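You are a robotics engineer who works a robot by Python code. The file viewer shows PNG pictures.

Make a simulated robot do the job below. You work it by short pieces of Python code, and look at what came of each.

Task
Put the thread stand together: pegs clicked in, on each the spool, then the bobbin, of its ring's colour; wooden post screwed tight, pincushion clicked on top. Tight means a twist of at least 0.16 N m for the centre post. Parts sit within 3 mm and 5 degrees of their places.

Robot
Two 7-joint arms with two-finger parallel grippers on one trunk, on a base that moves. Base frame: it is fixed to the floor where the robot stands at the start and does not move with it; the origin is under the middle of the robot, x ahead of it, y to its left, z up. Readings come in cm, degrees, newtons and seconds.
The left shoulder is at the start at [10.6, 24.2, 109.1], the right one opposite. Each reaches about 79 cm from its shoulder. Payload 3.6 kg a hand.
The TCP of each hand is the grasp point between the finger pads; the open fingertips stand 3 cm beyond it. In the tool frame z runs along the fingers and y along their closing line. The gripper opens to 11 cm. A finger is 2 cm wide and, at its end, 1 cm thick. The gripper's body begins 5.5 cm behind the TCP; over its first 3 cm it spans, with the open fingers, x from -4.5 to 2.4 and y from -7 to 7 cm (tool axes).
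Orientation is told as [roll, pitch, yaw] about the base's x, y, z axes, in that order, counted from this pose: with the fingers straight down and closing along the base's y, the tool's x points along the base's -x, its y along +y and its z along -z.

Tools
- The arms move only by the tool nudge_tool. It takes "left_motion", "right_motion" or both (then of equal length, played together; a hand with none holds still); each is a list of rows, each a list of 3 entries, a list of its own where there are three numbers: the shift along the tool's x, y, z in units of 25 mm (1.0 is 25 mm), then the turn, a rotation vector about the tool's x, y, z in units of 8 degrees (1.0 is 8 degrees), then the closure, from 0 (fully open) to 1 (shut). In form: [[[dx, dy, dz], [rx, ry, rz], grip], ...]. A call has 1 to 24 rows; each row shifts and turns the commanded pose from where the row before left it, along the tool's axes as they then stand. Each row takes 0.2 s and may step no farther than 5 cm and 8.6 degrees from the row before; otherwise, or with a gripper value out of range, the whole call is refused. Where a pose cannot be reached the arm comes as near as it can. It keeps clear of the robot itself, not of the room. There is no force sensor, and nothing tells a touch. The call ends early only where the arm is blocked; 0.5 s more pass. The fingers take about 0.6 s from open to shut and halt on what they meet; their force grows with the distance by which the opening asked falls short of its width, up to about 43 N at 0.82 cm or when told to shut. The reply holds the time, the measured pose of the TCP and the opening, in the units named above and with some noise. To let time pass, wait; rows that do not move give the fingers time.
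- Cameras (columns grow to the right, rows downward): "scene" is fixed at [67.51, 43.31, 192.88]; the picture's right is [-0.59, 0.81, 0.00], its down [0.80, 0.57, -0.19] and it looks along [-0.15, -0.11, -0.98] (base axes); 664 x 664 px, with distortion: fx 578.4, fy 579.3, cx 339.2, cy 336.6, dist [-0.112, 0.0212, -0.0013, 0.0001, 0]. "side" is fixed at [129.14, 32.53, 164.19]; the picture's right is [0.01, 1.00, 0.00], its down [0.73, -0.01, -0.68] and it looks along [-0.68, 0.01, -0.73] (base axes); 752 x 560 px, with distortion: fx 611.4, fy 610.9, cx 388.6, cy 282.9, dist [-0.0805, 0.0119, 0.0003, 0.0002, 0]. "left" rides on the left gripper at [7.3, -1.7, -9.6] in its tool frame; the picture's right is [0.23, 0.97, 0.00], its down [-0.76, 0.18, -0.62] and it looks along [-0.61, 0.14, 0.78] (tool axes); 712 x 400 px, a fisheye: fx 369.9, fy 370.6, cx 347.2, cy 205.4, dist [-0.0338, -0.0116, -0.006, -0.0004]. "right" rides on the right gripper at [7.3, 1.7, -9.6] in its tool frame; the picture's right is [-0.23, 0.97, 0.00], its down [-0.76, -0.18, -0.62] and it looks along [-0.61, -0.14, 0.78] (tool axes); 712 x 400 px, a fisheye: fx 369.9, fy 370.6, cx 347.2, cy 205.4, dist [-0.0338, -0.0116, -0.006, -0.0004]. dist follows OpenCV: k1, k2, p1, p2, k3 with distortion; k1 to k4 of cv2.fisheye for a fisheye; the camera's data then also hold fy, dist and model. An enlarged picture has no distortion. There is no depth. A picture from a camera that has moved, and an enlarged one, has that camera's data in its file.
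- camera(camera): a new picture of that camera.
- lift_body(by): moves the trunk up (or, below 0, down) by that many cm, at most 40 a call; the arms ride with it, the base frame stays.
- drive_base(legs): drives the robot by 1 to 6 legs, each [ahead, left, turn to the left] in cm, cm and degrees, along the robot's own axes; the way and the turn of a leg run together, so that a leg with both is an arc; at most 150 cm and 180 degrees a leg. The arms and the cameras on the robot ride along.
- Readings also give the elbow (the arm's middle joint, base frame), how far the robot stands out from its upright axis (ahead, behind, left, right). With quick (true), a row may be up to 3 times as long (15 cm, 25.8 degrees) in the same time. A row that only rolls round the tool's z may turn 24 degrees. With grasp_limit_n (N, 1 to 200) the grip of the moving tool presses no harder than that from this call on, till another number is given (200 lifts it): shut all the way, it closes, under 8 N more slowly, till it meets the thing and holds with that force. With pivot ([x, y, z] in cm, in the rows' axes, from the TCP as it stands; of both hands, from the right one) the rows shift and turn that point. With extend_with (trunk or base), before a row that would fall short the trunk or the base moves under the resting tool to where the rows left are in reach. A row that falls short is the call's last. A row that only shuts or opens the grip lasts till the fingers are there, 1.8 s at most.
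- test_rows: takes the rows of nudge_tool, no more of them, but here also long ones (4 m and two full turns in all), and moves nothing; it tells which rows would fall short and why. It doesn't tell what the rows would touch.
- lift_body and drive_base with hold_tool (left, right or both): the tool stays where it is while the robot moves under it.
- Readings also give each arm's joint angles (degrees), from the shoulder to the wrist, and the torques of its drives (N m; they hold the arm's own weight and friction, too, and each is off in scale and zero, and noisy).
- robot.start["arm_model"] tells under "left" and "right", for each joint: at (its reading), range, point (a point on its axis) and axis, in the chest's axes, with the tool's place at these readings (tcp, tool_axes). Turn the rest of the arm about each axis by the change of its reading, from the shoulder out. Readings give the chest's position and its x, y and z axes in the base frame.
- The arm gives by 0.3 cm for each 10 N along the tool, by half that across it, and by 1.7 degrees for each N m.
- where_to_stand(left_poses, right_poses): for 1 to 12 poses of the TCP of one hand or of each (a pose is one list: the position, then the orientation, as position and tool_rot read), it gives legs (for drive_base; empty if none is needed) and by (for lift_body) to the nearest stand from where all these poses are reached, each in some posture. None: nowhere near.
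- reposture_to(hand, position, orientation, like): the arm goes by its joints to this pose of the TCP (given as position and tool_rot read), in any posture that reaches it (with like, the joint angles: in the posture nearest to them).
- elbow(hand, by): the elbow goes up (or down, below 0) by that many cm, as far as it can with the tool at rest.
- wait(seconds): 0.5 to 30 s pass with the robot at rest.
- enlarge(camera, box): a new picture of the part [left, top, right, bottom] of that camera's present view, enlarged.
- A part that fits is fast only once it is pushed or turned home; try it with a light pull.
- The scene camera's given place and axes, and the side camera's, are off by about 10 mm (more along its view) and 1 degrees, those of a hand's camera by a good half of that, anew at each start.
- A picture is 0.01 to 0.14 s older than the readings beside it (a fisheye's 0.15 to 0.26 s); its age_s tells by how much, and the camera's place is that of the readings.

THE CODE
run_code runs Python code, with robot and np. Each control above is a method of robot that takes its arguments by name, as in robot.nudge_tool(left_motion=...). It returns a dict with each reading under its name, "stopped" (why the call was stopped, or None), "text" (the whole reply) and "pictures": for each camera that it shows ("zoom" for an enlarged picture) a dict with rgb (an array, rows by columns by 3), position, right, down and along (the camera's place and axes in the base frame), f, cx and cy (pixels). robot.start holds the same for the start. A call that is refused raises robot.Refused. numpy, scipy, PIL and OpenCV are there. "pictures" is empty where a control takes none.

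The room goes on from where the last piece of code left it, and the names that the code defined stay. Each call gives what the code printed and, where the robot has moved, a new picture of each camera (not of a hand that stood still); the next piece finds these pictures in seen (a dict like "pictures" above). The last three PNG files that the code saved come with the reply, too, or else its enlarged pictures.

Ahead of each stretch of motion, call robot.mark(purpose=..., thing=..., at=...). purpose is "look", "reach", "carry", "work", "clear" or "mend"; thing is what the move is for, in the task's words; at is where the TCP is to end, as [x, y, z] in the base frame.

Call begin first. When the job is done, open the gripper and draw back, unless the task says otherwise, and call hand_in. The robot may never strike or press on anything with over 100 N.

Request:
begin()

```text
The code runs in /workdir/runs/start0.
time: 0.0
left_position: [34.9, 45.13, 109.26]
left_tool_rot: [0.1, 0.1, 0.0]
left_finger_gap: 10.99
left_joint angles: [35.8, 128.9, -11.9, 114.8, 161.7, -105.6, 45.5]
left_joint torques: [3.42, 9.73, 4.9, -3.52, 0.26, 0.17, 0.14]
left_elbow: [6.15, 48.57, 127.82]
right_position: [34.75, 3.75, 111.21]
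right_tool_rot: [0.0, -0.1, 0.0]
right_finger_gap: 10.96
right_joint angles: [142.9, 7.2, -87.5, 101.7, 163.9, -108.1, 129.6]
right_joint torques: [10.21, 2.57, 5.08, -3.77, 0.11, -0.12, 0.06]
right_elbow: [34.72, -25.44, 128.87]
trunk travel left (down, up): [-20.9, 55.4]
robot x, y, heading: [0.16, 0.2, -0.0]
stands out: [42.4, 27.1, 56.1, 31.0]
chest position: [8.73, 0.11, 109.59]
chest axes: [[0.9703, -0.0001, -0.2418], [0.0, 1.0, -0.0002], [0.2418, 0.0002, 0.9703]]
at 0 s; pictures: scene, right, left, side
```

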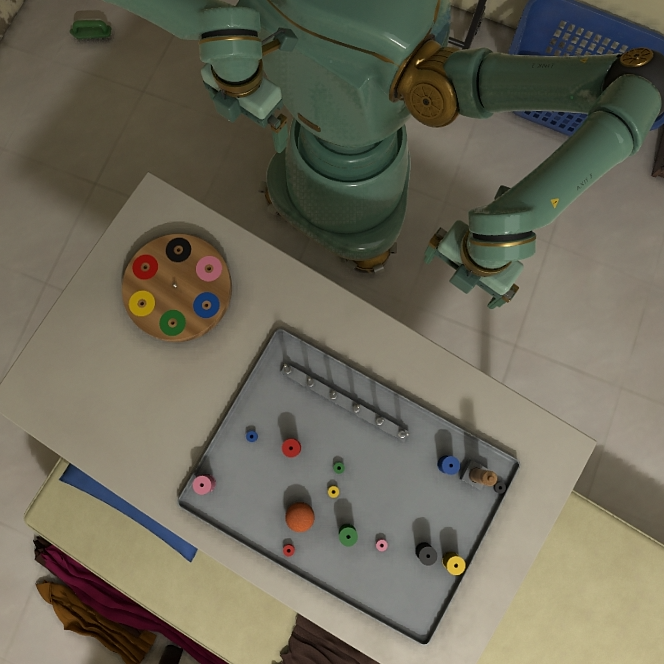

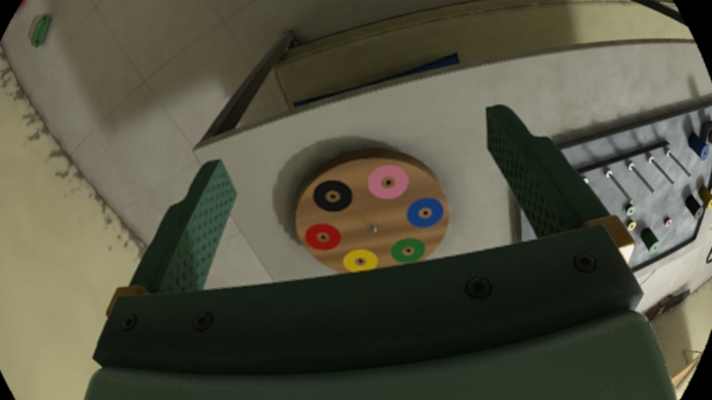

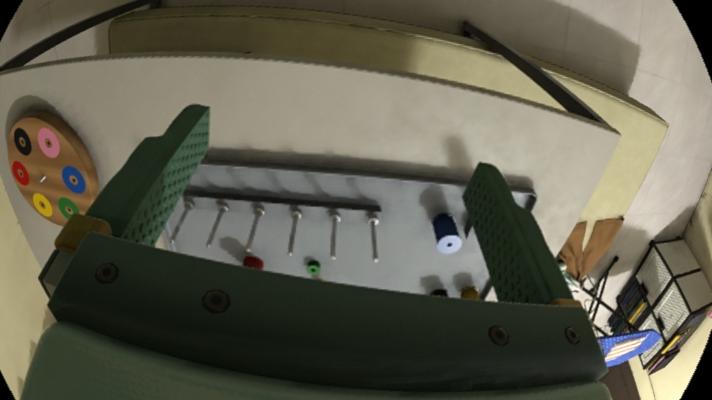

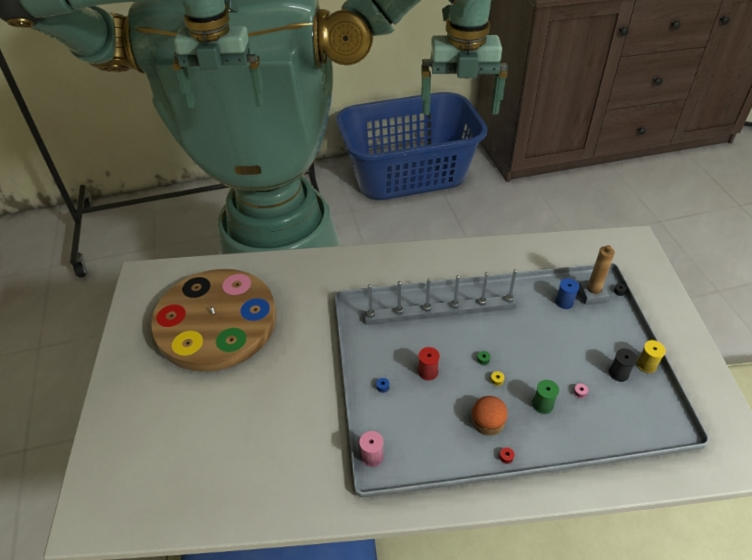

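```python
import numpy as np, cv2, json
from PIL import Image
s=robot.start
print(s.keys())
for k,v in s['pictures'].items():
    print(k,{a:(b if a!='rgb' else b.shape) for a,b in v.items()})
print(s['arm_model'])
print(s['text'])
Z={}
def zoom(name,cam,box,save=True):
    r=robot.enlarge(camera=cam,box=box)
    p=r['pictures']['zoom']; Z[name]=p
    if save: Image.fromarray(p['rgb']).save(name+'.png')
    print(name,{a:(b if a!='rgb' else b.shape) for a,b in p.items()})
    return p
zoom('sd_base','side',[140,250,290,390])
zoom('sd_pegs','side',[350,240,530,340])
zoom('sd_post','side',[540,230,650,330])
```

```text
dict_keys(['stopped', 'text', 'time', 'left_position', 'left_tool_rot', 'left_finger_gap', 'left_joint angles', 'left_joint torques', 'left_elbow', 'right_position', 'right_tool_rot', 'right_finger_gap', 'right_joint angles', 'right_joint torques', 'right_elbow', 'trunk travel left (down, up)', 'robot x, y, heading', 'stands out', 'chest position', 'chest axes', 'pictures', 'arm_model'])
scene {'position': array([ 67.51,  43.31, 192.88]), 'right': array([-0.5852,  0.8109,  0.    ]), 'down': array([ 0.7959,  0.5744, -0.1912]), 'along': array([-0.155 , -0.1119, -0.9816]), 'f': 578.4, 'cx': 339.2, 'cy': 336.6, 'fy': 579.3, 'dist': array([-1.12e-01,  2.12e-02, -1.30e-03,  1.00e-04,  0.00e+00]), 'model': 'radial', 'age_s': 0.082, 'rgb': (664, 664, 3)}
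right {'position': array([ 27.53,   5.41, 120.81]), 'right': array([0.2269, 0.9739, 0.0013]), 'down': array([ 0.761 , -0.178 ,  0.6239]), 'along': array([ 0.6079, -0.1406, -0.7815]), 'f': 369.9, 'cx': 347.2, 'cy': 205.4, 'fy': 370.6, 'dist': array([-0.0338, -0.0116, -0.006 , -0.0004]), 'model': 'fisheye', 'age_s': 0.231, 'rgb': (400, 712, 3)}
left {'position': array([ 27.64,  43.28, 118.66]), 'right': array([-2.282e-01,  9.736e-01,  3.000e-04]), 'down': array([0.7618, 0.1784, 0.6228]), 'along': array([ 0.6063,  0.1423, -0.7824]), 'f': 369.9, 'cx': 347.2, 'cy': 205.4, 'fy': 370.6, 'dist': array([-0.0338, -0.0116, -0.006 , -0.0004]), 'model': 'fisheye', 'age_s': 0.198, 'rgb': (400, 712, 3)}
side {'position': array([129.14,  32.53, 164.19]), 'right': array([0.0114, 0.9999, 0.    ]), 'down': array([ 0.7292, -0.0083, -0.6842]), 'along': array([-0.6842,  0.0078, -0.7293]), 'f': 611.4, 'cx': 388.6, 'cy': 282.9, 'fy': 610.9, 'dist': array([-0.0805,  0.0119,  0.0003,  0.0002,  0.    ]), 'model': 'radial', 'age_s': 0.103, 'rgb': (560, 752, 3)}
{'left': {'at': [35.79, 128.87, -11.9, 114.8, 161.67, -105.58, 45.5], 'range': [[-66.0, 170.0], [-23.0, 147.0], [-147.0, 147.0], [2.0, 144.0], [-164.0, 164.0], [-164.0, 164.0], [-172.0, 172.0]], 'point': [[1.94, 17.35, 0.02], [1.94, 24.15, 0.02], [-1.5, 31.43, 4.79], [-6.93, 48.81, 17.19], [2.03, 49.11, 20.82], [20.82, 45.01, 24.5], [22.15, 45.01, 19.16]], 'axis': [[0.0001, -1.0, -0.0002], [0.8109, -0.0001, 0.5852], [0.3673, -0.7785, -0.509], [0.2786, 0.6142, -0.7383], [-0.9596, 0.2091, -0.1882], [-0.7196, -0.6075, 0.3365], [-0.2412, -0.0001, 0.9705]], 'slides': [False, False, False, False, False, False, False], 'tcp': [25.4, 45.02, 6.06], 'tool_axes': [[-0.9705, -0.0007, -0.2412], [-0.0008, 1.0, 0.0], [0.2412, 0.0001, -0.9705]]}, 'right': {'at':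 [142.93, 7.23, -87.52, 101.72, 163.86, -108.13, 129.64], 'range': [[-66.0, 170.0], [-23.0, 147.0], [-147.0, 147.0], [2.0, 144.0], [-164.0, 164.0], [-164.0, 164.0], [-172.0, 172.0]], 'point': [[1.94, -17.39, 0.01], [1.94, -24.19, 0.01], [7.54, -25.37, 7.42], [20.71, -25.24, 25.09], [21.69, -15.83, 27.08], [20.1, 3.68, 26.36], [21.44, 3.68, 21.03]], 'axis': [[0.0001, -1.0, -0.0002], [0.7982, 0.0002, -0.6024], [0.5976, -0.126, 0.7918], [-0.8007, -0.0431, 0.5975], [-0.0812, 0.996, -0.0368], [0.7683, 0.5528, -0.3226], [0.2431, 0.0008, -0.97]], 'slides': [False, False, False, False, False, False, False], 'tcp': [24.72, 3.69, 7.93], 'tool_axes': [[-0.97, 0.0, -0.2431], [-0.0002, 1.0, 0.0008], [0.2431, 0.0008, -0.97]]}}
time: 0.0
left_position: [34.9, 45.13, 109.26]
left_tool_rot: [0.1, 0.1, 0.0]
left_finger_gap: 10.99
left_joint angles: [35.8, 128.9, -11.9, 114.8, 161.7, -105.6, 45.5]
left_joint torques: [3.42, 9.73, 4.9, -3.52, 0.26, 0.17, 0.14]
left_elbow: [6.15, 48.57, 127.82]
right_position: [34.75, 3.75, 111.21]
right_tool_rot: [0.0, -0.1, 0.0]
right_finger_gap: 10.96
right_joint angles: [142.9, 7.2, -87.5, 101.7, 163.9, -108.1, 129.6]
right_joint torques: [10.21, 2.57, 5.08, -3.77, 0.11, -0.12, 0.06]
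right_elbow: [34.72, -25.44, 128.87]
trunk travel left (down, up): [-20.9, 55.4]
robot x, y, heading: [0.16, 0.2, -0.0]
stands out: [42.4, 27.1, 56.1, 31.0]
chest position: [8.73, 0.11, 109.59]
chest axes: [[0.9703, -0.0001, -0.2418], [0.0, 1.0, -0.0002], [0.2418, 0.0002, 0.9703]]
sd_base {'position': array([129.14,  32.53, 164.19]), 'right': array([0.0114, 0.9999, 0.    ]), 'down': array([ 0.7292, -0.0083, -0.6842]), 'along': array([-0.6842,  0.0078, -0.7293]), 'f': 2409.2, 'cx': 1068.4, 'cy': 131.6, 'age_s': 0.103, 'rgb': (561, 752, 3)}
sd_pegs {'position': array([129.14,  32.53, 164.19]), 'right': array([0.0114, 0.9999, 0.    ]), 'down': array([ 0.7292, -0.0083, -0.6842]), 'along': array([-0.6842,  0.0078, -0.7293]), 'f': 2544.2, 'cx': 160.7, 'cy': 250.5, 'age_s': 0.103, 'rgb': (561, 752, 3)}
sd_post {'position': array([129.14,  32.53, 164.19]), 'right': array([0.0114, 0.9999, 0.    ]), 'down': array([ 0.7292, -0.0083, -0.6842]), 'along': array([-0.6842,  0.0078, -0.7293]), 'f': 3372.9, 'cx': -775.8, 'cy': 296.9, 'age_s': 0.103, 'rgb': (561, 752, 3)}
at 0 s; pictures: sd_base.png, sd_pegs.png, sd_post.png
```

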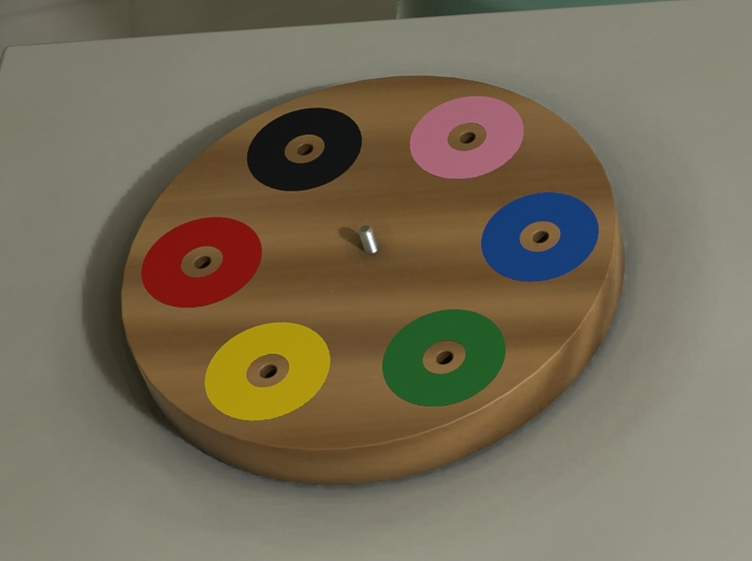

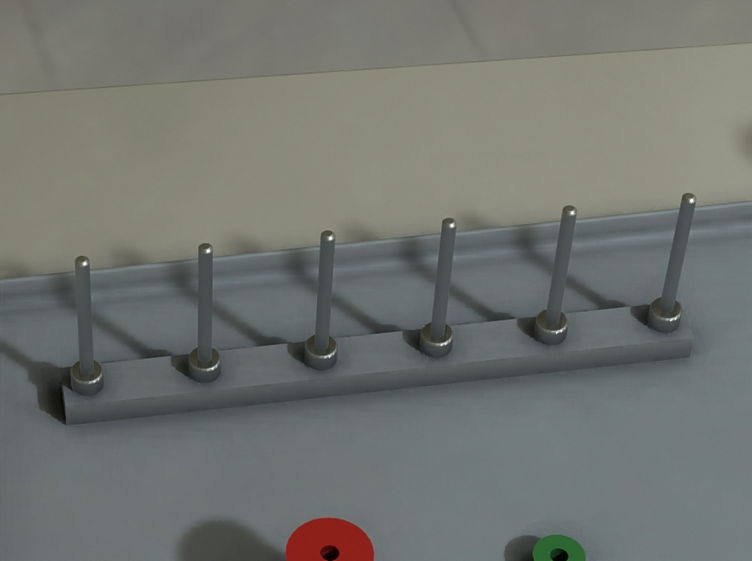

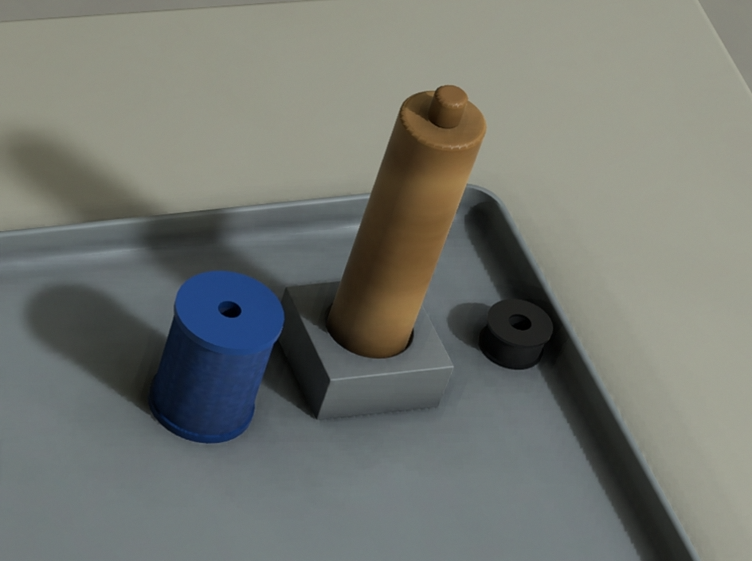

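```python
zoom('sd_mid','side',[360,335,530,465])
zoom('sd_right','side',[520,320,690,450])
zoom('sd_front','side',[345,380,535,500])
```

```text
sd_mid {'position': array([129.14,  32.53, 164.19]), 'right': array([0.0114, 0.9999, 0.    ]), 'down': array([ 0.7292, -0.0083, -0.6842]), 'along': array([-0.6842,  0.0078, -0.7293]), 'f': 2595.4, 'cx': 133.5, 'cy': -221.6, 'age_s': 0.103, 'rgb': (561, 752, 3)}
sd_right {'position': array([129.14,  32.53, 164.19]), 'right': array([0.0114, 0.9999, 0.    ]), 'down': array([ 0.7292, -0.0083, -0.6842]), 'along': array([-0.6842,  0.0078, -0.7293]), 'f': 2554.9, 'cx': -545.7, 'cy': -155.8, 'age_s': 0.103, 'rgb': (561, 752, 3)}
sd_front {'position': array([129.14,  32.53, 164.19]), 'right': array([0.0114, 0.9999, 0.    ]), 'down': array([ 0.7292, -0.0083, -0.6842]), 'along': array([-0.6842,  0.0078, -0.7293]), 'f': 2387.4, 'cx': 172.0, 'cy': -340.2, 'age_s': 0.103, 'rgb': (561, 752, 3)}
at 0 s; pictures: sd_mid.png, sd_right.png, sd_front.png
```

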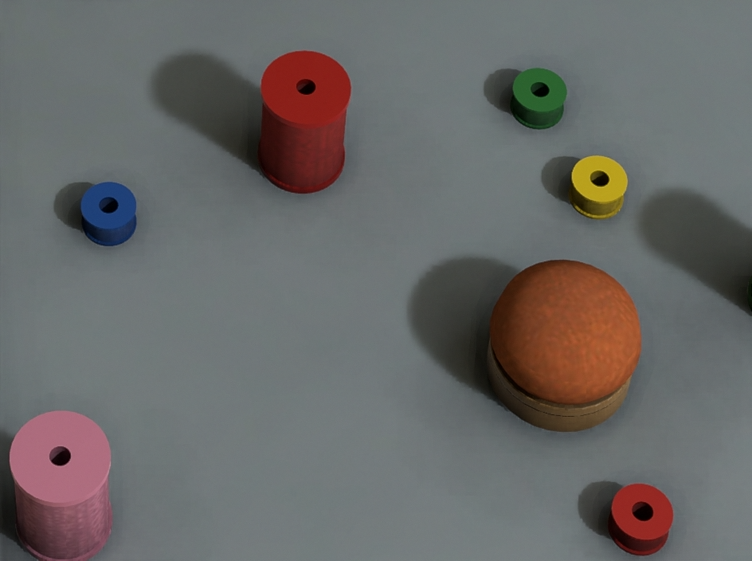

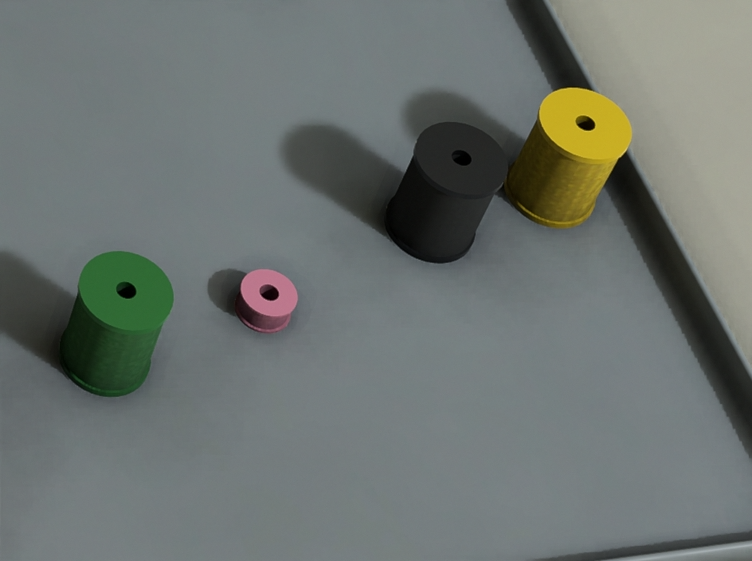

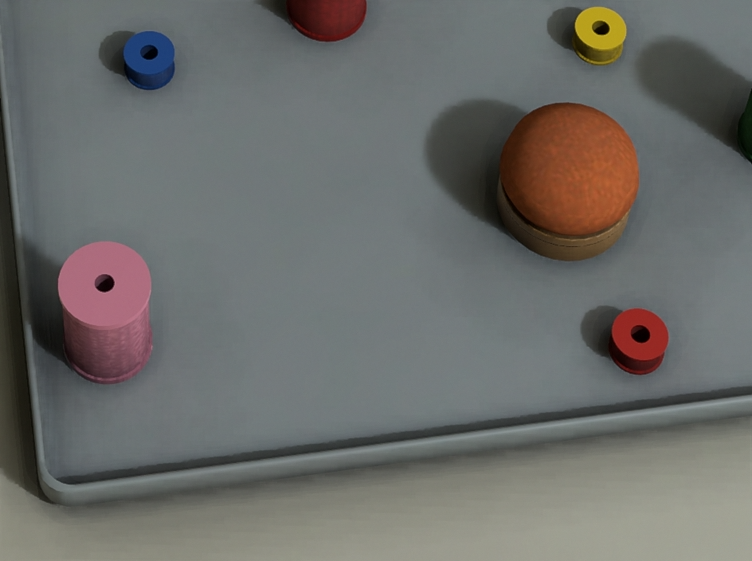

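```python
zoom('sc_base','scene',[110,220,245,355])
zoom('sc_pegs','scene',[270,325,420,475])
zoom('sc_post','scene',[420,425,535,540])
```

```text
sc_base {'position': array([ 67.51,  43.31, 192.88]), 'right': array([-0.5852,  0.8109,  0.    ]), 'down': array([ 0.7959,  0.5744, -0.1912]), 'along': array([-0.155 , -0.1119, -0.9816]), 'f': 2748.3, 'cx': 1113.1, 'cy': 569.6, 'age_s': 0.082, 'rgb': (664, 664, 3)}
sc_pegs {'position': array([ 67.51,  43.31, 192.88]), 'right': array([-0.5852,  0.8109,  0.    ]), 'down': array([ 0.7959,  0.5744, -0.1912]), 'along': array([-0.155 , -0.1119, -0.9816]), 'f': 2537.7, 'cx': 306.3, 'cy': 51.1, 'age_s': 0.082, 'rgb': (664, 664, 3)}
sc_post {'position': array([ 67.51,  43.31, 192.88]), 'right': array([-0.5852,  0.8109,  0.    ]), 'down': array([ 0.7959,  0.5744, -0.1912]), 'along': array([-0.155 , -0.1119, -0.9816]), 'f': 3192.4, 'cx': -448.0, 'cy': -489.9, 'age_s': 0.082, 'rgb': (664, 664, 3)}
at 0 s; pictures: sc_base.png, sc_pegs.png, sc_post.png
```

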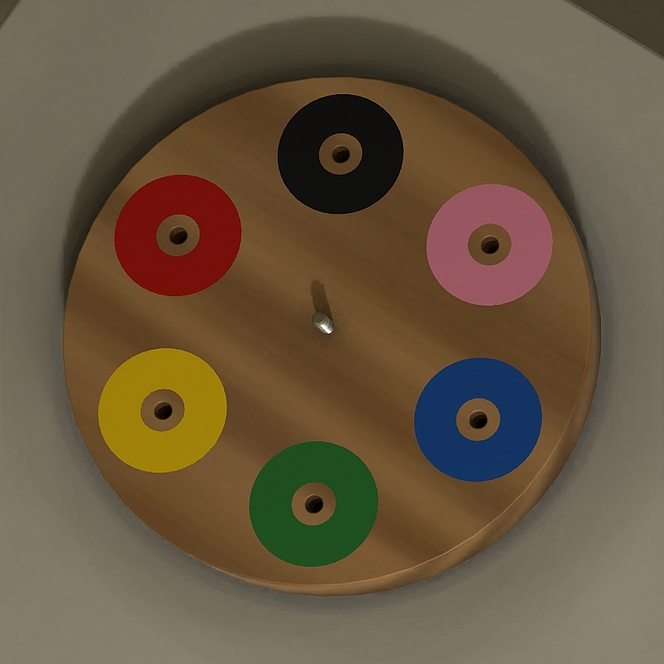

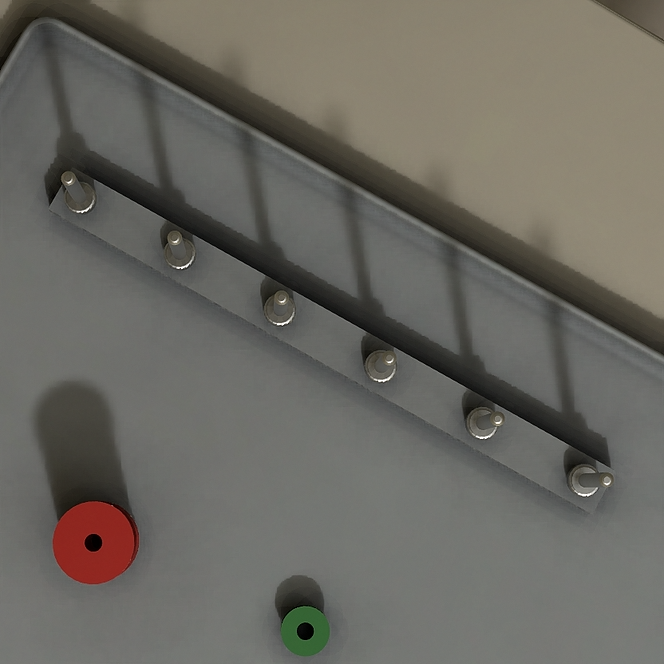

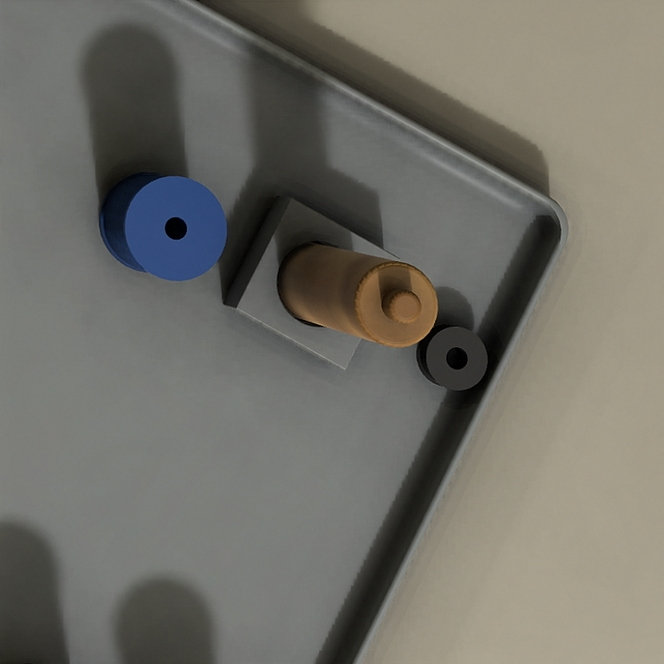

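```python
zoom('sc_a','scene',[180,400,320,540])
zoom('sc_b','scene',[270,445,400,575])
zoom('sc_c','scene',[365,490,485,610])
```

```text
sc_a {'position': array([ 67.51,  43.31, 192.88]), 'right': array([-0.5852,  0.8109,  0.    ]), 'down': array([ 0.7959,  0.5744, -0.1912]), 'along': array([-0.155 , -0.1119, -0.9816]), 'f': 2653.4, 'cx': 750.0, 'cy': -291.0, 'age_s': 0.082, 'rgb': (664, 664, 3)}
sc_b {'position': array([ 67.51,  43.31, 192.88]), 'right': array([-0.5852,  0.8109,  0.    ]), 'down': array([ 0.7959,  0.5744, -0.1912]), 'along': array([-0.155 , -0.1119, -0.9816]), 'f': 2848.2, 'cx': 353.0, 'cy': -535.5, 'age_s': 0.082, 'rgb': (664, 664, 3)}
sc_c {'position': array([ 67.51,  43.31, 192.88]), 'right': array([-0.5852,  0.8109,  0.    ]), 'down': array([ 0.7959,  0.5744, -0.1912]), 'along': array([-0.155 , -0.1119, -0.9816]), 'f': 2996.9, 'cx': -126.5, 'cy': -800.9, 'age_s': 0.082, 'rgb': (664, 664, 3)}
at 0 s; pictures: sc_a.png, sc_b.png, sc_c.png
```

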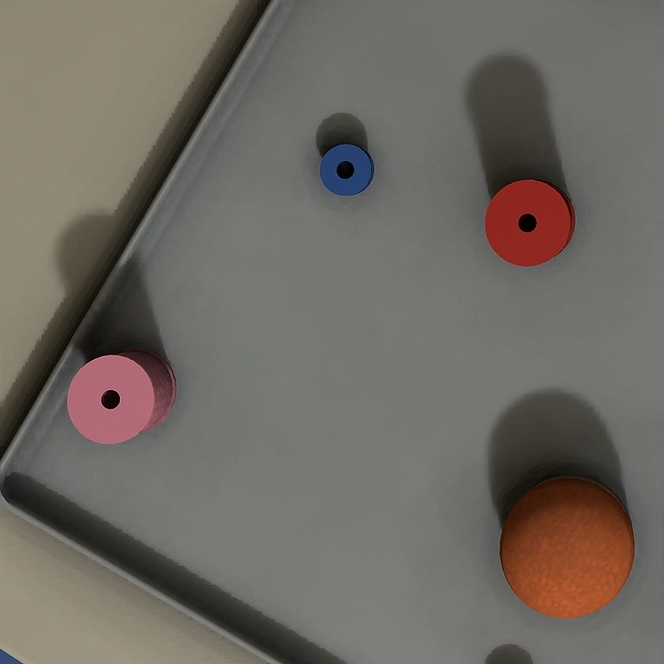

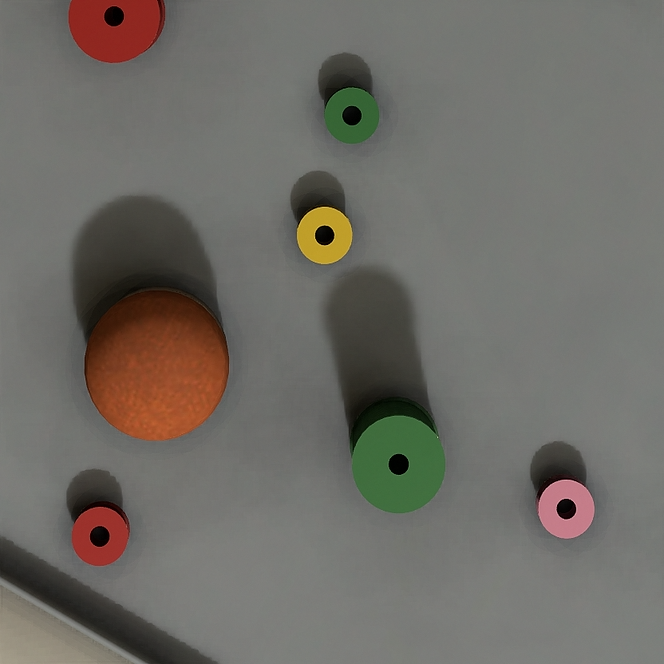

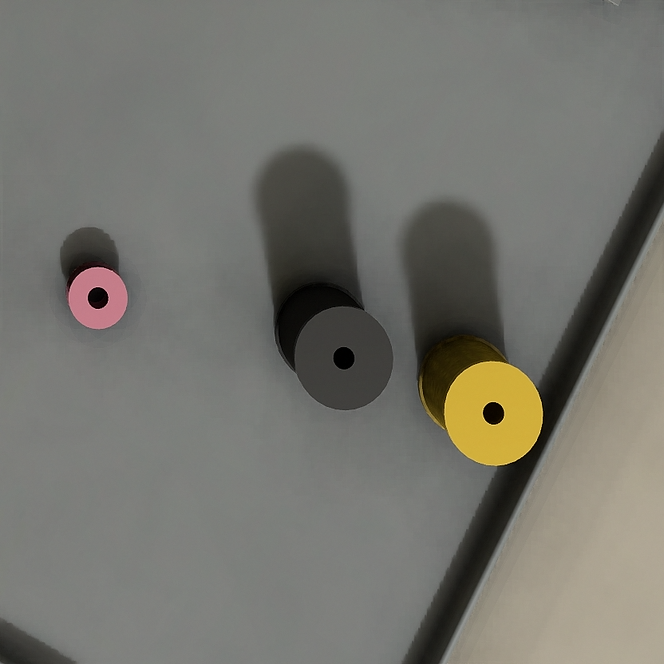

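```python
def ray(p,uv):
    u,v=uv
    if 'dist' in p and p.get('model')=='fisheye':
        K=np.array([[p['f'],0,p['cx']],[0,p['fy'],p['cy']],[0,0,1.]])
        xy=cv2.fisheye.undistortPoints(np.array([[[u,v]]],float),K,np.array(p['dist']).reshape(4,1))[0,0]
    elif 'dist' in p:
        K=np.array([[p['f'],0,p['cx']],[0,p['fy'],p['cy']],[0,0,1.]])
        xy=cv2.undistortPoints(np.array([[[u,v]]],float),K,np.array(p['dist']))[0,0]
    else:
        xy=((u-p['cx'])/p['f'],(v-p['cy'])/p['f'])
    d=xy[0]*np.array(p['right'])+xy[1]*np.array(p['down'])+np.array(p['along'])
    return np.array(p['position'],float),d/np.linalg.norm(d)
def tri(rays):
    A=np.zeros((3,3));b=np.zeros(3)
    for o,d in rays:
        M=np.eye(3)-np.outer(d,d);A+=M;b+=M@o
    X=np.linalg.solve(A,b)
    return X,[np.linalg.norm(np.cross(X-o,d)) for o,d in rays]
obs0={
'h_black':[('sd_base',305,149),('sc_base',341,154.5)],
'h_pink':[('sd_base',467,137),('sc_base',489.5,244.5)],
'h_blue':[('sd_base',540,236.5),('sc_base',478,420)],
'h_green':[('sd_base',444.5,357),('sc_base',313.5,504)],
'h_yellow':[('sd_base',268,371),('sc_base',163,410.5)],
'h_red':[('sd_base',202,262),('sc_base',178,235)],
'stud':[('sd_base',366,230),('sc_base',319,319)],
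'peg0':[('sd_pegs',82,260),('sc_pegs',68,177)],
'peg1':[('sd_pegs',205.5,247),('sc_pegs',175,238)],
'peg2':[('sd_pegs',328,234.5),('sc_pegs',281,298)],
'peg3':[('sd_pegs',449,222),('sc_pegs',389,359)],
'peg4':[('sd_pegs',569.5,210),('sc_pegs',497.5,420)],
'peg5':[('sd_pegs',689,197),('sc_pegs',606.5,481)],
'col0':[('sd_pegs',86,371),('sc_pegs',79,196)],
'col5':[('sd_pegs',666,308),('sc_pegs',584,480)],
'post':[('sd_post',451,95),('sc_post',404,306)],
's_blue':[('sd_post',230,309.5),('sc_post',175.5,228.5)],
'b_black':[('sd_post',520,322),('sc_post',457,358.5)],
's_red':[('sd_mid',306,87),('sc_a',527.5,223)],
'b_blue':[('sd_mid',108.5,205),('sc_a',345,170)],
's_pink':[('sd_mid',60,456),('sc_a',110.5,399.5)],
'b_green':[('sd_mid',540,89.5),('sc_b',352,115.5)],
'b_yellow':[('sd_mid',599.5,178.5),('sc_b',324.5,235.5)],
'b_red':[('sd_mid',642.5,511.5),('sc_b',100,536.5)],
's_green':[('sd_right',126,290),('sc_b',398.5,464)],
'b_pink':[('sd_right',269,292),('sc_b',566,509)],
's_black':[('sd_right',461,157.5),('sc_c',343.5,358)],
's_yellow':[('sd_right',585,123),('sc_c',493.5,413)],
}
for k,o in obs0.items():
    X,e=tri([ray(Z[n],(u,v)) for n,u,v in o]);print(k,X.round(2),np.round(e,2))
zoom('r0_base','right',[280,130,470,290])
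zoom('l0_pegs','left',[160,150,480,300])
zoom('sd_lh','side',[400,10,530,130])
```

```text
h_black [55.16 -2.68 85.46] [1.91 1.91]
h_pink [54.67  4.57 85.56] [1.85 1.85]
h_blue [60.71  8.72 85.63] [1.82 1.82]
h_green [67.22  5.62 85.63] [1.88 1.88]
h_yellow [67.72 -1.66 85.49] [1.93 1.93]
h_red [61.68 -5.85 85.41] [1.97 1.97]
stud [61.2   1.49 86.79] [1.88 1.88]
peg0 [61.6  28.69 92.21] [1.59 1.59]
peg1 [61.09 33.55 92.29] [1.52 1.52]
peg2 [60.59 38.35 92.37] [1.51 1.51]
peg3 [60.06 43.16 92.41] [1.46 1.46]
peg4 [59.53 47.96 92.44] [1.44 1.44]
peg5 [59.   52.74 92.54] [1.42 1.42]
col0 [61.61 28.61 85.62] [1.69 1.69]
col5 [58.98 52.63 86.02] [1.57 1.57]
post [57.27 67.98 95.96] [1.37 1.37]
s_blue [58.72 62.69 88.43] [1.5 1.5]
b_black [56.56 73.01 85.35] [1.54 1.54]
s_red [72.78 37.84 88.15] [1.61 1.61]
b_blue [75.52 30.55 84.86] [1.71 1.71]
s_pink [87.37 28.97 88.18] [1.69 1.69]
b_green [70.74 46.89 85.04] [1.62 1.62]
b_yellow [74.82 48.58 85.11] [1.61 1.61]
b_red [88.04 48.18 85.22] [1.63 1.63]
s_green [79.4  55.02 88.45] [1.55 1.55]
b_pink [77.52 61.14 85.33] [1.58 1.58]
s_black [74.03 68.23 88.59] [1.51 1.51]
s_yellow [72.58 73.19 88.62] [1.5 1.5]
r0_base {'position': array([ 27.53,   5.41, 120.81]), 'right': array([0.2269, 0.9739, 0.0013]), 'down': array([ 0.761 , -0.178 ,  0.6239]), 'along': array([ 0.6079, -0.1406, -0.7815]), 'f': 1316.0, 'cx': 246.8, 'cy': 337.9, 'age_s': 0.231, 'rgb': (712, 712, 3)}
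l0_pegs {'position': array([ 27.64,  43.28, 118.66]), 'right': array([-2.282e-01,  9.736e-01,  3.000e-04]), 'down': array([0.7618, 0.1784, 0.6228]), 'along': array([ 0.6063,  0.1423, -0.7824]), 'f': 738.2, 'cx': 426.0, 'cy': 310.0, 'age_s': 0.198, 'rgb': (712, 712, 3)}
sd_lh {'position': array([129.14,  32.53, 164.19]), 'right': array([0.0114, 0.9999, 0.    ]), 'down': array([ 0.7292, -0.0083, -0.6842]), 'along': array([-0.6842,  0.0078, -0.7293]), 'f': 2740.2, 'cx': 26.8, 'cy': 1250.2, 'age_s': 0.103, 'rgb': (561, 752, 3)}
at 0 s; pictures: r0_base.png, l0_pegs.png, sd_lh.png
```

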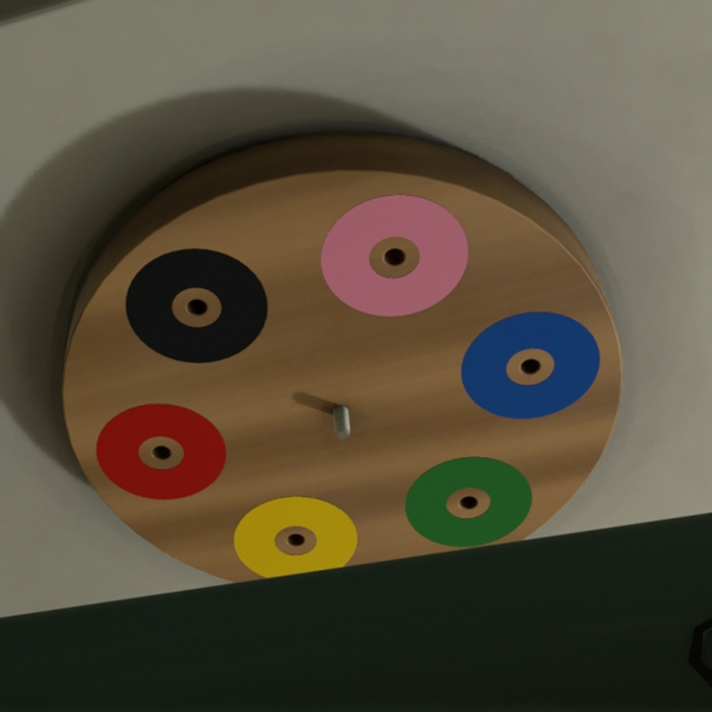

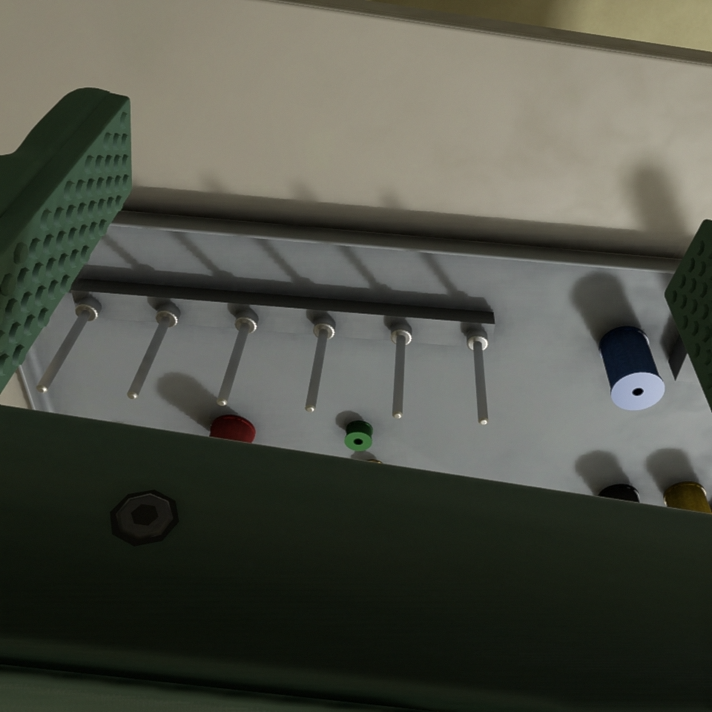

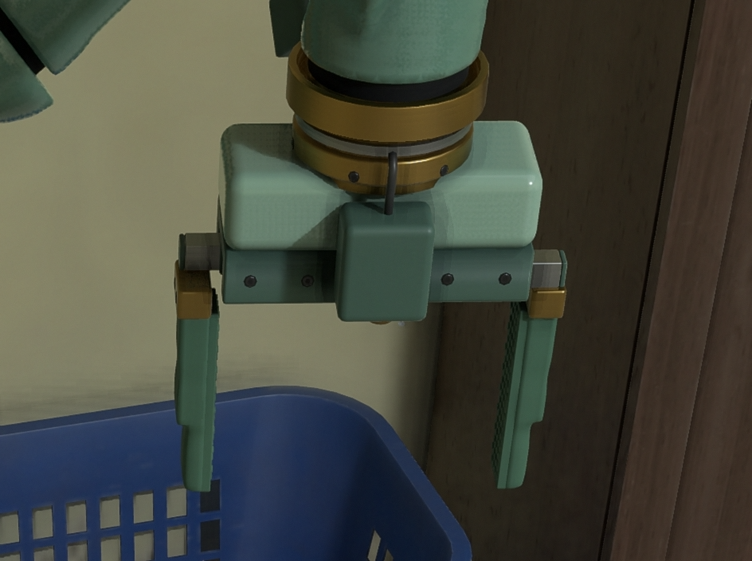

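```python
zoom('l0_fa','left',[120,90,260,230])
zoom('l0_fb','left',[430,140,570,280])
zoom('sd_rh','side',[150,10,280,130])
```

```text
l0_fa {'position': array([ 27.64,  43.28, 118.66]), 'right': array([-2.282e-01,  9.736e-01,  3.000e-04]), 'down': array([0.7618, 0.1784, 0.6228]), 'along': array([ 0.6063,  0.1423, -0.7824]), 'f': 1384.6, 'cx': 1045.9, 'cy': 567.1, 'age_s': 0.198, 'rgb': (712, 712, 3)}
l0_fb {'position': array([ 27.64,  43.28, 118.66]), 'right': array([-2.282e-01,  9.736e-01,  3.000e-04]), 'down': array([0.7618, 0.1784, 0.6228]), 'along': array([ 0.6063,  0.1423, -0.7824]), 'f': 1463.4, 'cx': -333.6, 'cy': 333.3, 'age_s': 0.198, 'rgb': (712, 712, 3)}
sd_rh {'position': array([129.14,  32.53, 164.19]), 'right': array([0.0114, 0.9999, 0.    ]), 'down': array([ 0.7292, -0.0083, -0.6842]), 'along': array([-0.6842,  0.0078, -0.7293]), 'f': 2698.8, 'cx': 1159.9, 'cy': 1241.7, 'age_s': 0.103, 'rgb': (561, 752, 3)}
at 0 s; pictures: l0_fa.png, l0_fb.png, sd_rh.png
```

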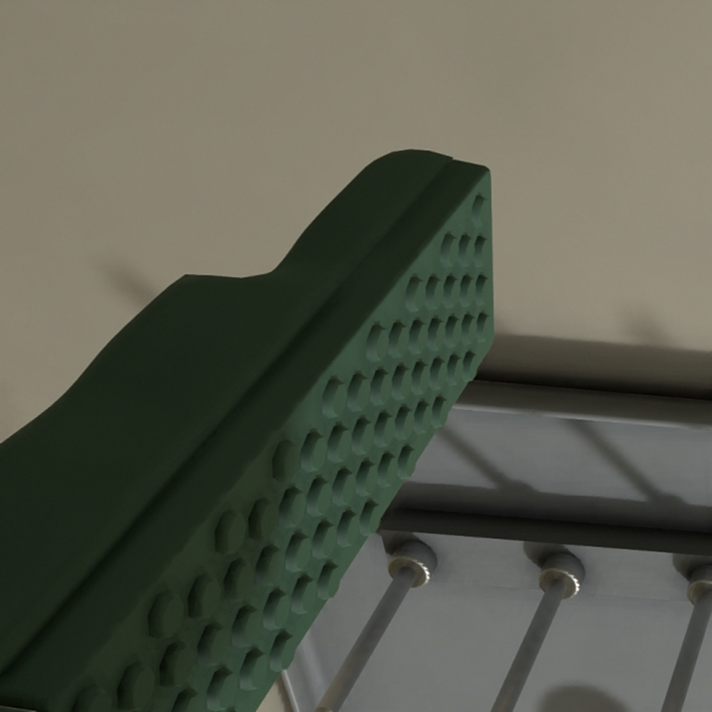

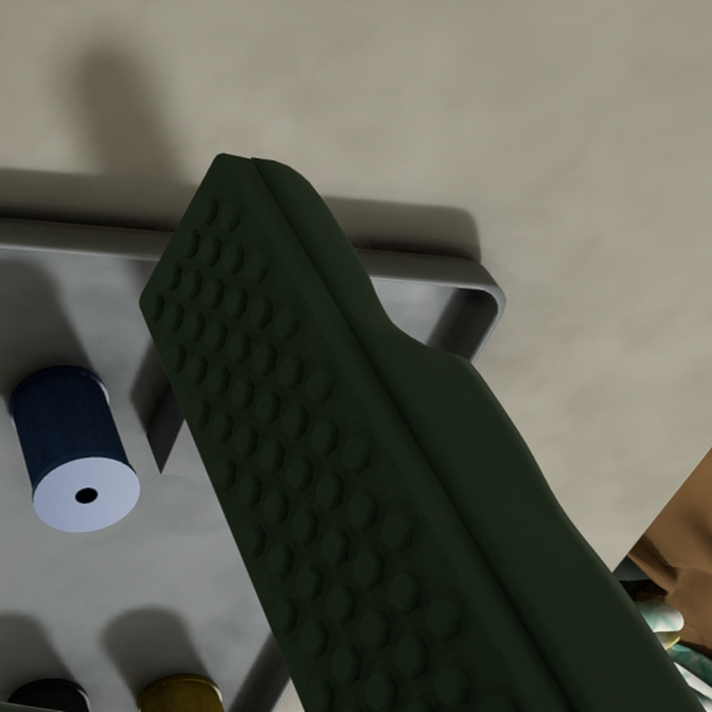

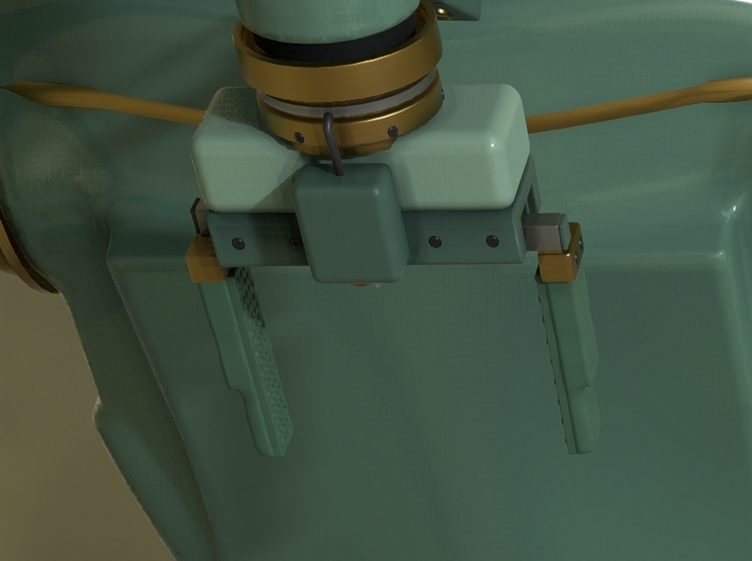

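```python
zoom('sc_lh','scene',[415,200,535,320])
zoom('sc_rh','scene',[190,30,310,150])
zoom('l0_base','left',[0,100,120,230])
```

```text
sc_lh {'position': array([ 67.51,  43.31, 192.88]), 'right': array([-0.5852,  0.8109,  0.    ]), 'down': array([ 0.7959,  0.5744, -0.1912]), 'along': array([-0.155 , -0.1119, -0.9816]), 'f': 3109.4, 'cx': -408.6, 'cy': 749.7, 'age_s': 0.082, 'rgb': (664, 664, 3)}
sc_rh {'position': array([ 67.51,  43.31, 192.88]), 'right': array([-0.5852,  0.8109,  0.    ]), 'down': array([ 0.7959,  0.5744, -0.1912]), 'along': array([-0.155 , -0.1119, -0.9816]), 'f': 2968.0, 'cx': 805.6, 'cy': 1630.4, 'age_s': 0.082, 'rgb': (664, 664, 3)}
l0_base {'position': array([ 27.64,  43.28, 118.66]), 'right': array([-2.282e-01,  9.736e-01,  3.000e-04]), 'down': array([0.7618, 0.1784, 0.6228]), 'along': array([ 0.6063,  0.1423, -0.7824]), 'f': 777.4, 'cx': 1272.4, 'cy': 506.8, 'age_s': 0.198, 'rgb': (712, 712, 3)}
at 0 s; pictures: sc_lh.png, sc_rh.png, l0_base.png
```

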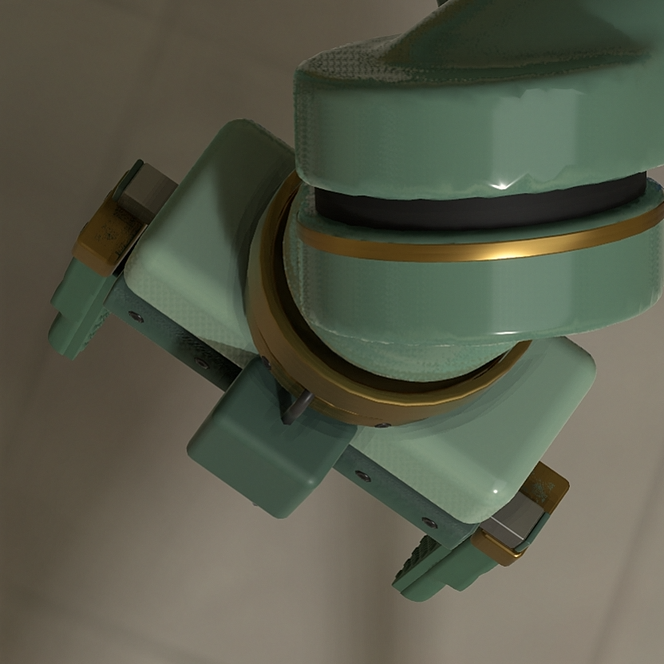

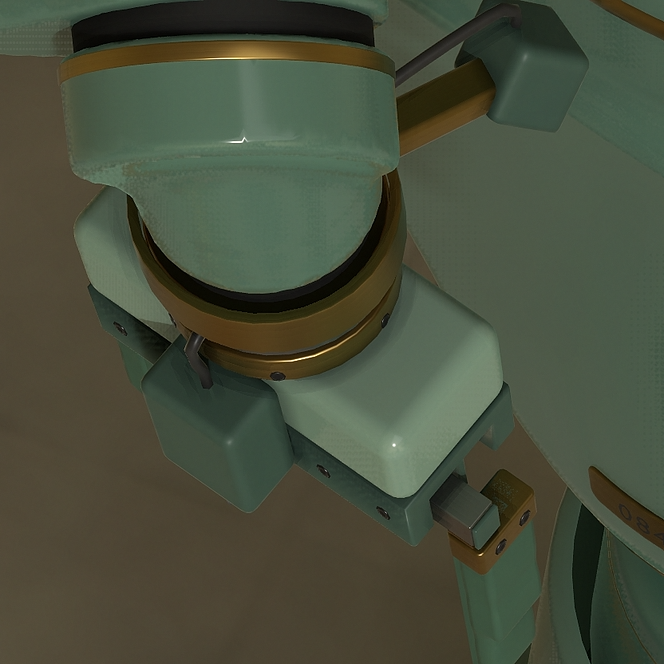

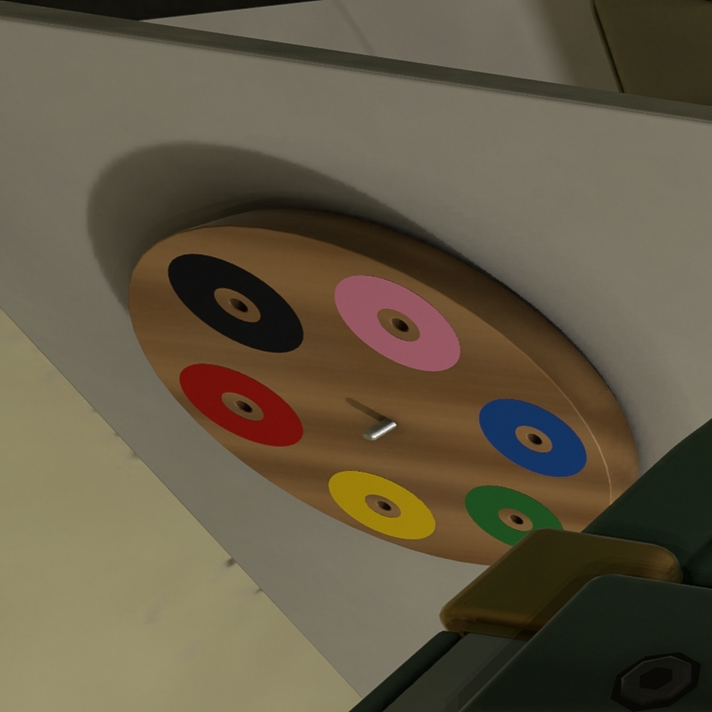

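```python
zoom('r0_fa','right',[130,140,270,280])
zoom('r0_fb','right',[450,90,590,230])
zoom('r0_pegs','right',[570,120,712,260])
```

```text
r0_fa {'position': array([ 27.53,   5.41, 120.81]), 'right': array([0.2269, 0.9739, 0.0013]), 'down': array([ 0.761 , -0.178 ,  0.6239]), 'along': array([ 0.6079, -0.1406, -0.7815]), 'f': 1488.0, 'cx': 1027.7, 'cy': 333.2, 'age_s': 0.231, 'rgb': (712, 712, 3)}
r0_fb {'position': array([ 27.53,   5.41, 120.81]), 'right': array([0.2269, 0.9739, 0.0013]), 'down': array([ 0.761 , -0.178 ,  0.6239]), 'along': array([ 0.6079, -0.1406, -0.7815]), 'f': 1306.3, 'cx': -374.2, 'cy': 561.3, 'age_s': 0.231, 'rgb': (712, 712, 3)}
r0_pegs {'position': array([ 27.53,   5.41, 120.81]), 'right': array([0.2269, 0.9739, 0.0013]), 'down': array([ 0.761 , -0.178 ,  0.6239]), 'along': array([ 0.6079, -0.1406, -0.7815]), 'f': 623.7, 'cx': -437.6, 'cy': 407.3, 'age_s': 0.231, 'rgb': (712, 712, 3)}
at 0 s; pictures: r0_fa.png, r0_fb.png, r0_pegs.png
```

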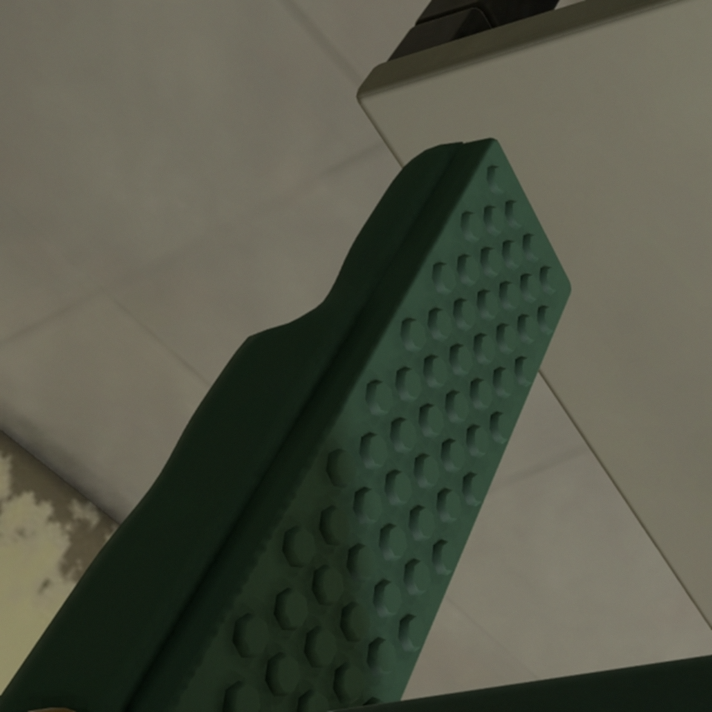

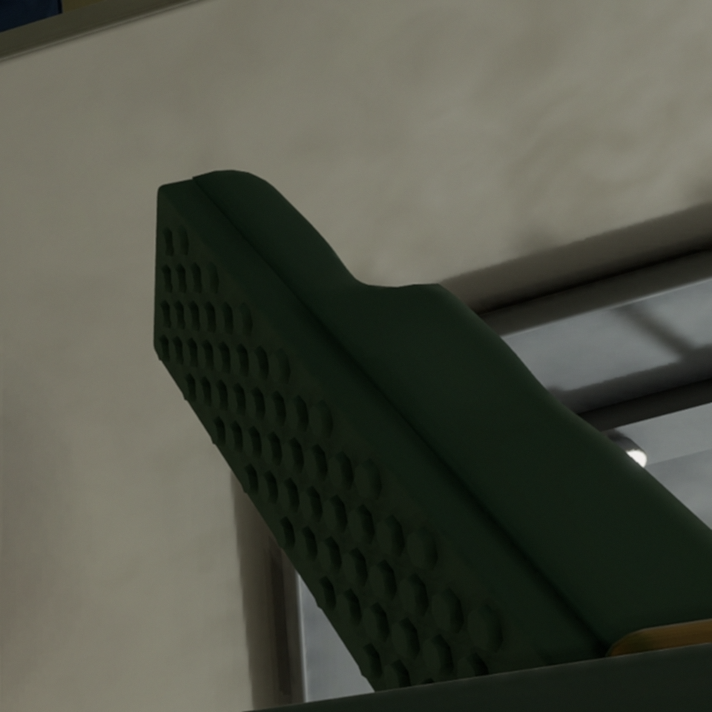

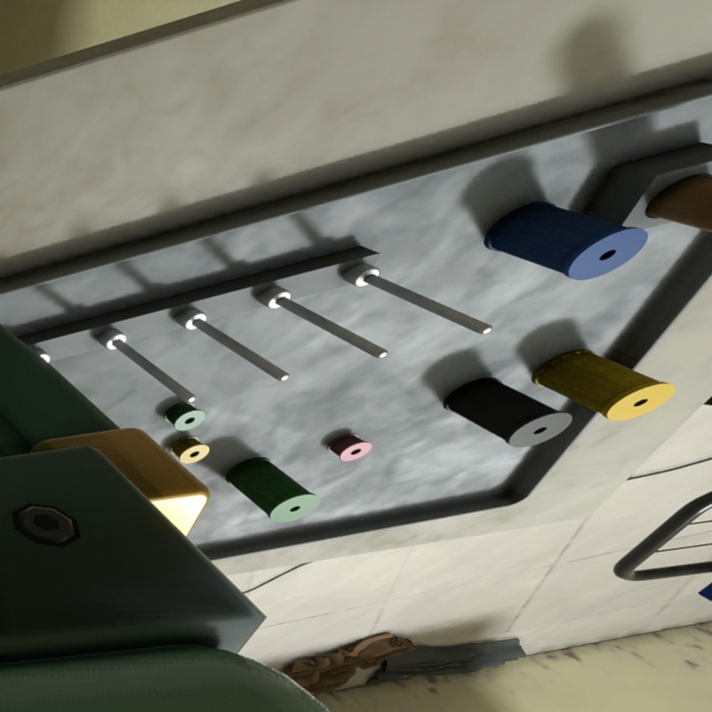

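```python
L=[]
for i in range(12):
    r=robot.camera(camera='left')
    if i==0: print(r.keys()); print(r['text'])
    p=r['pictures']['left']
    print(r.get('time'),r.get('left_position'),r.get('left_tool_rot'),r.get('left_finger_gap'),p['position'],p['along'],p['right'])
```

```text
dict_keys(['stopped', 'text', 'taken', 'pictures'])
taken
None None None None [ 27.64  43.28 118.66] [ 0.6063  0.1423 -0.7824] [-2.282e-01  9.736e-01  3.000e-04]
None None None None [ 27.64  43.28 118.66] [ 0.6063  0.1423 -0.7824] [-2.282e-01  9.736e-01  3.000e-04]
None None None None [ 27.64  43.28 118.66] [ 0.6063  0.1423 -0.7824] [-2.282e-01  9.736e-01  3.000e-04]
None None None None [ 27.64  43.28 118.66] [ 0.6063  0.1423 -0.7824] [-2.282e-01  9.736e-01  3.000e-04]
None None None None [ 27.64  43.28 118.66] [ 0.6063  0.1423 -0.7824] [-2.282e-01  9.736e-01  3.000e-04]
None None None None [ 27.64  43.28 118.66] [ 0.6063  0.1423 -0.7824] [-2.282e-01  9.736e-01  3.000e-04]
None None None None [ 27.64  43.28 118.66] [ 0.6063  0.1423 -0.7824] [-2.282e-01  9.736e-01  3.000e-04]
None None None None [ 27.64  43.28 118.66] [ 0.6063  0.1423 -0.7824] [-2.282e-01  9.736e-01  3.000e-04]
None None None None [ 27.64  43.28 118.66] [ 0.6063  0.1423 -0.7824] [-2.282e-01  9.736e-01  3.000e-04]
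None None None None [ 27.64  43.28 118.66] [ 0.6063  0.1423 -0.7824] [-2.282e-01  9.736e-01  3.000e-04]
None None None None [ 27.64  43.28 118.66] [ 0.6063  0.1423 -0.7824] [-2.282e-01  9.736e-01  3.000e-04]
None None None None [ 27.64  43.28 118.66] [ 0.6063  0.1423 -0.7824] [-2.282e-01  9.736e-01  3.000e-04]
at 0 s; pictures: none, as the robot has not moved
```

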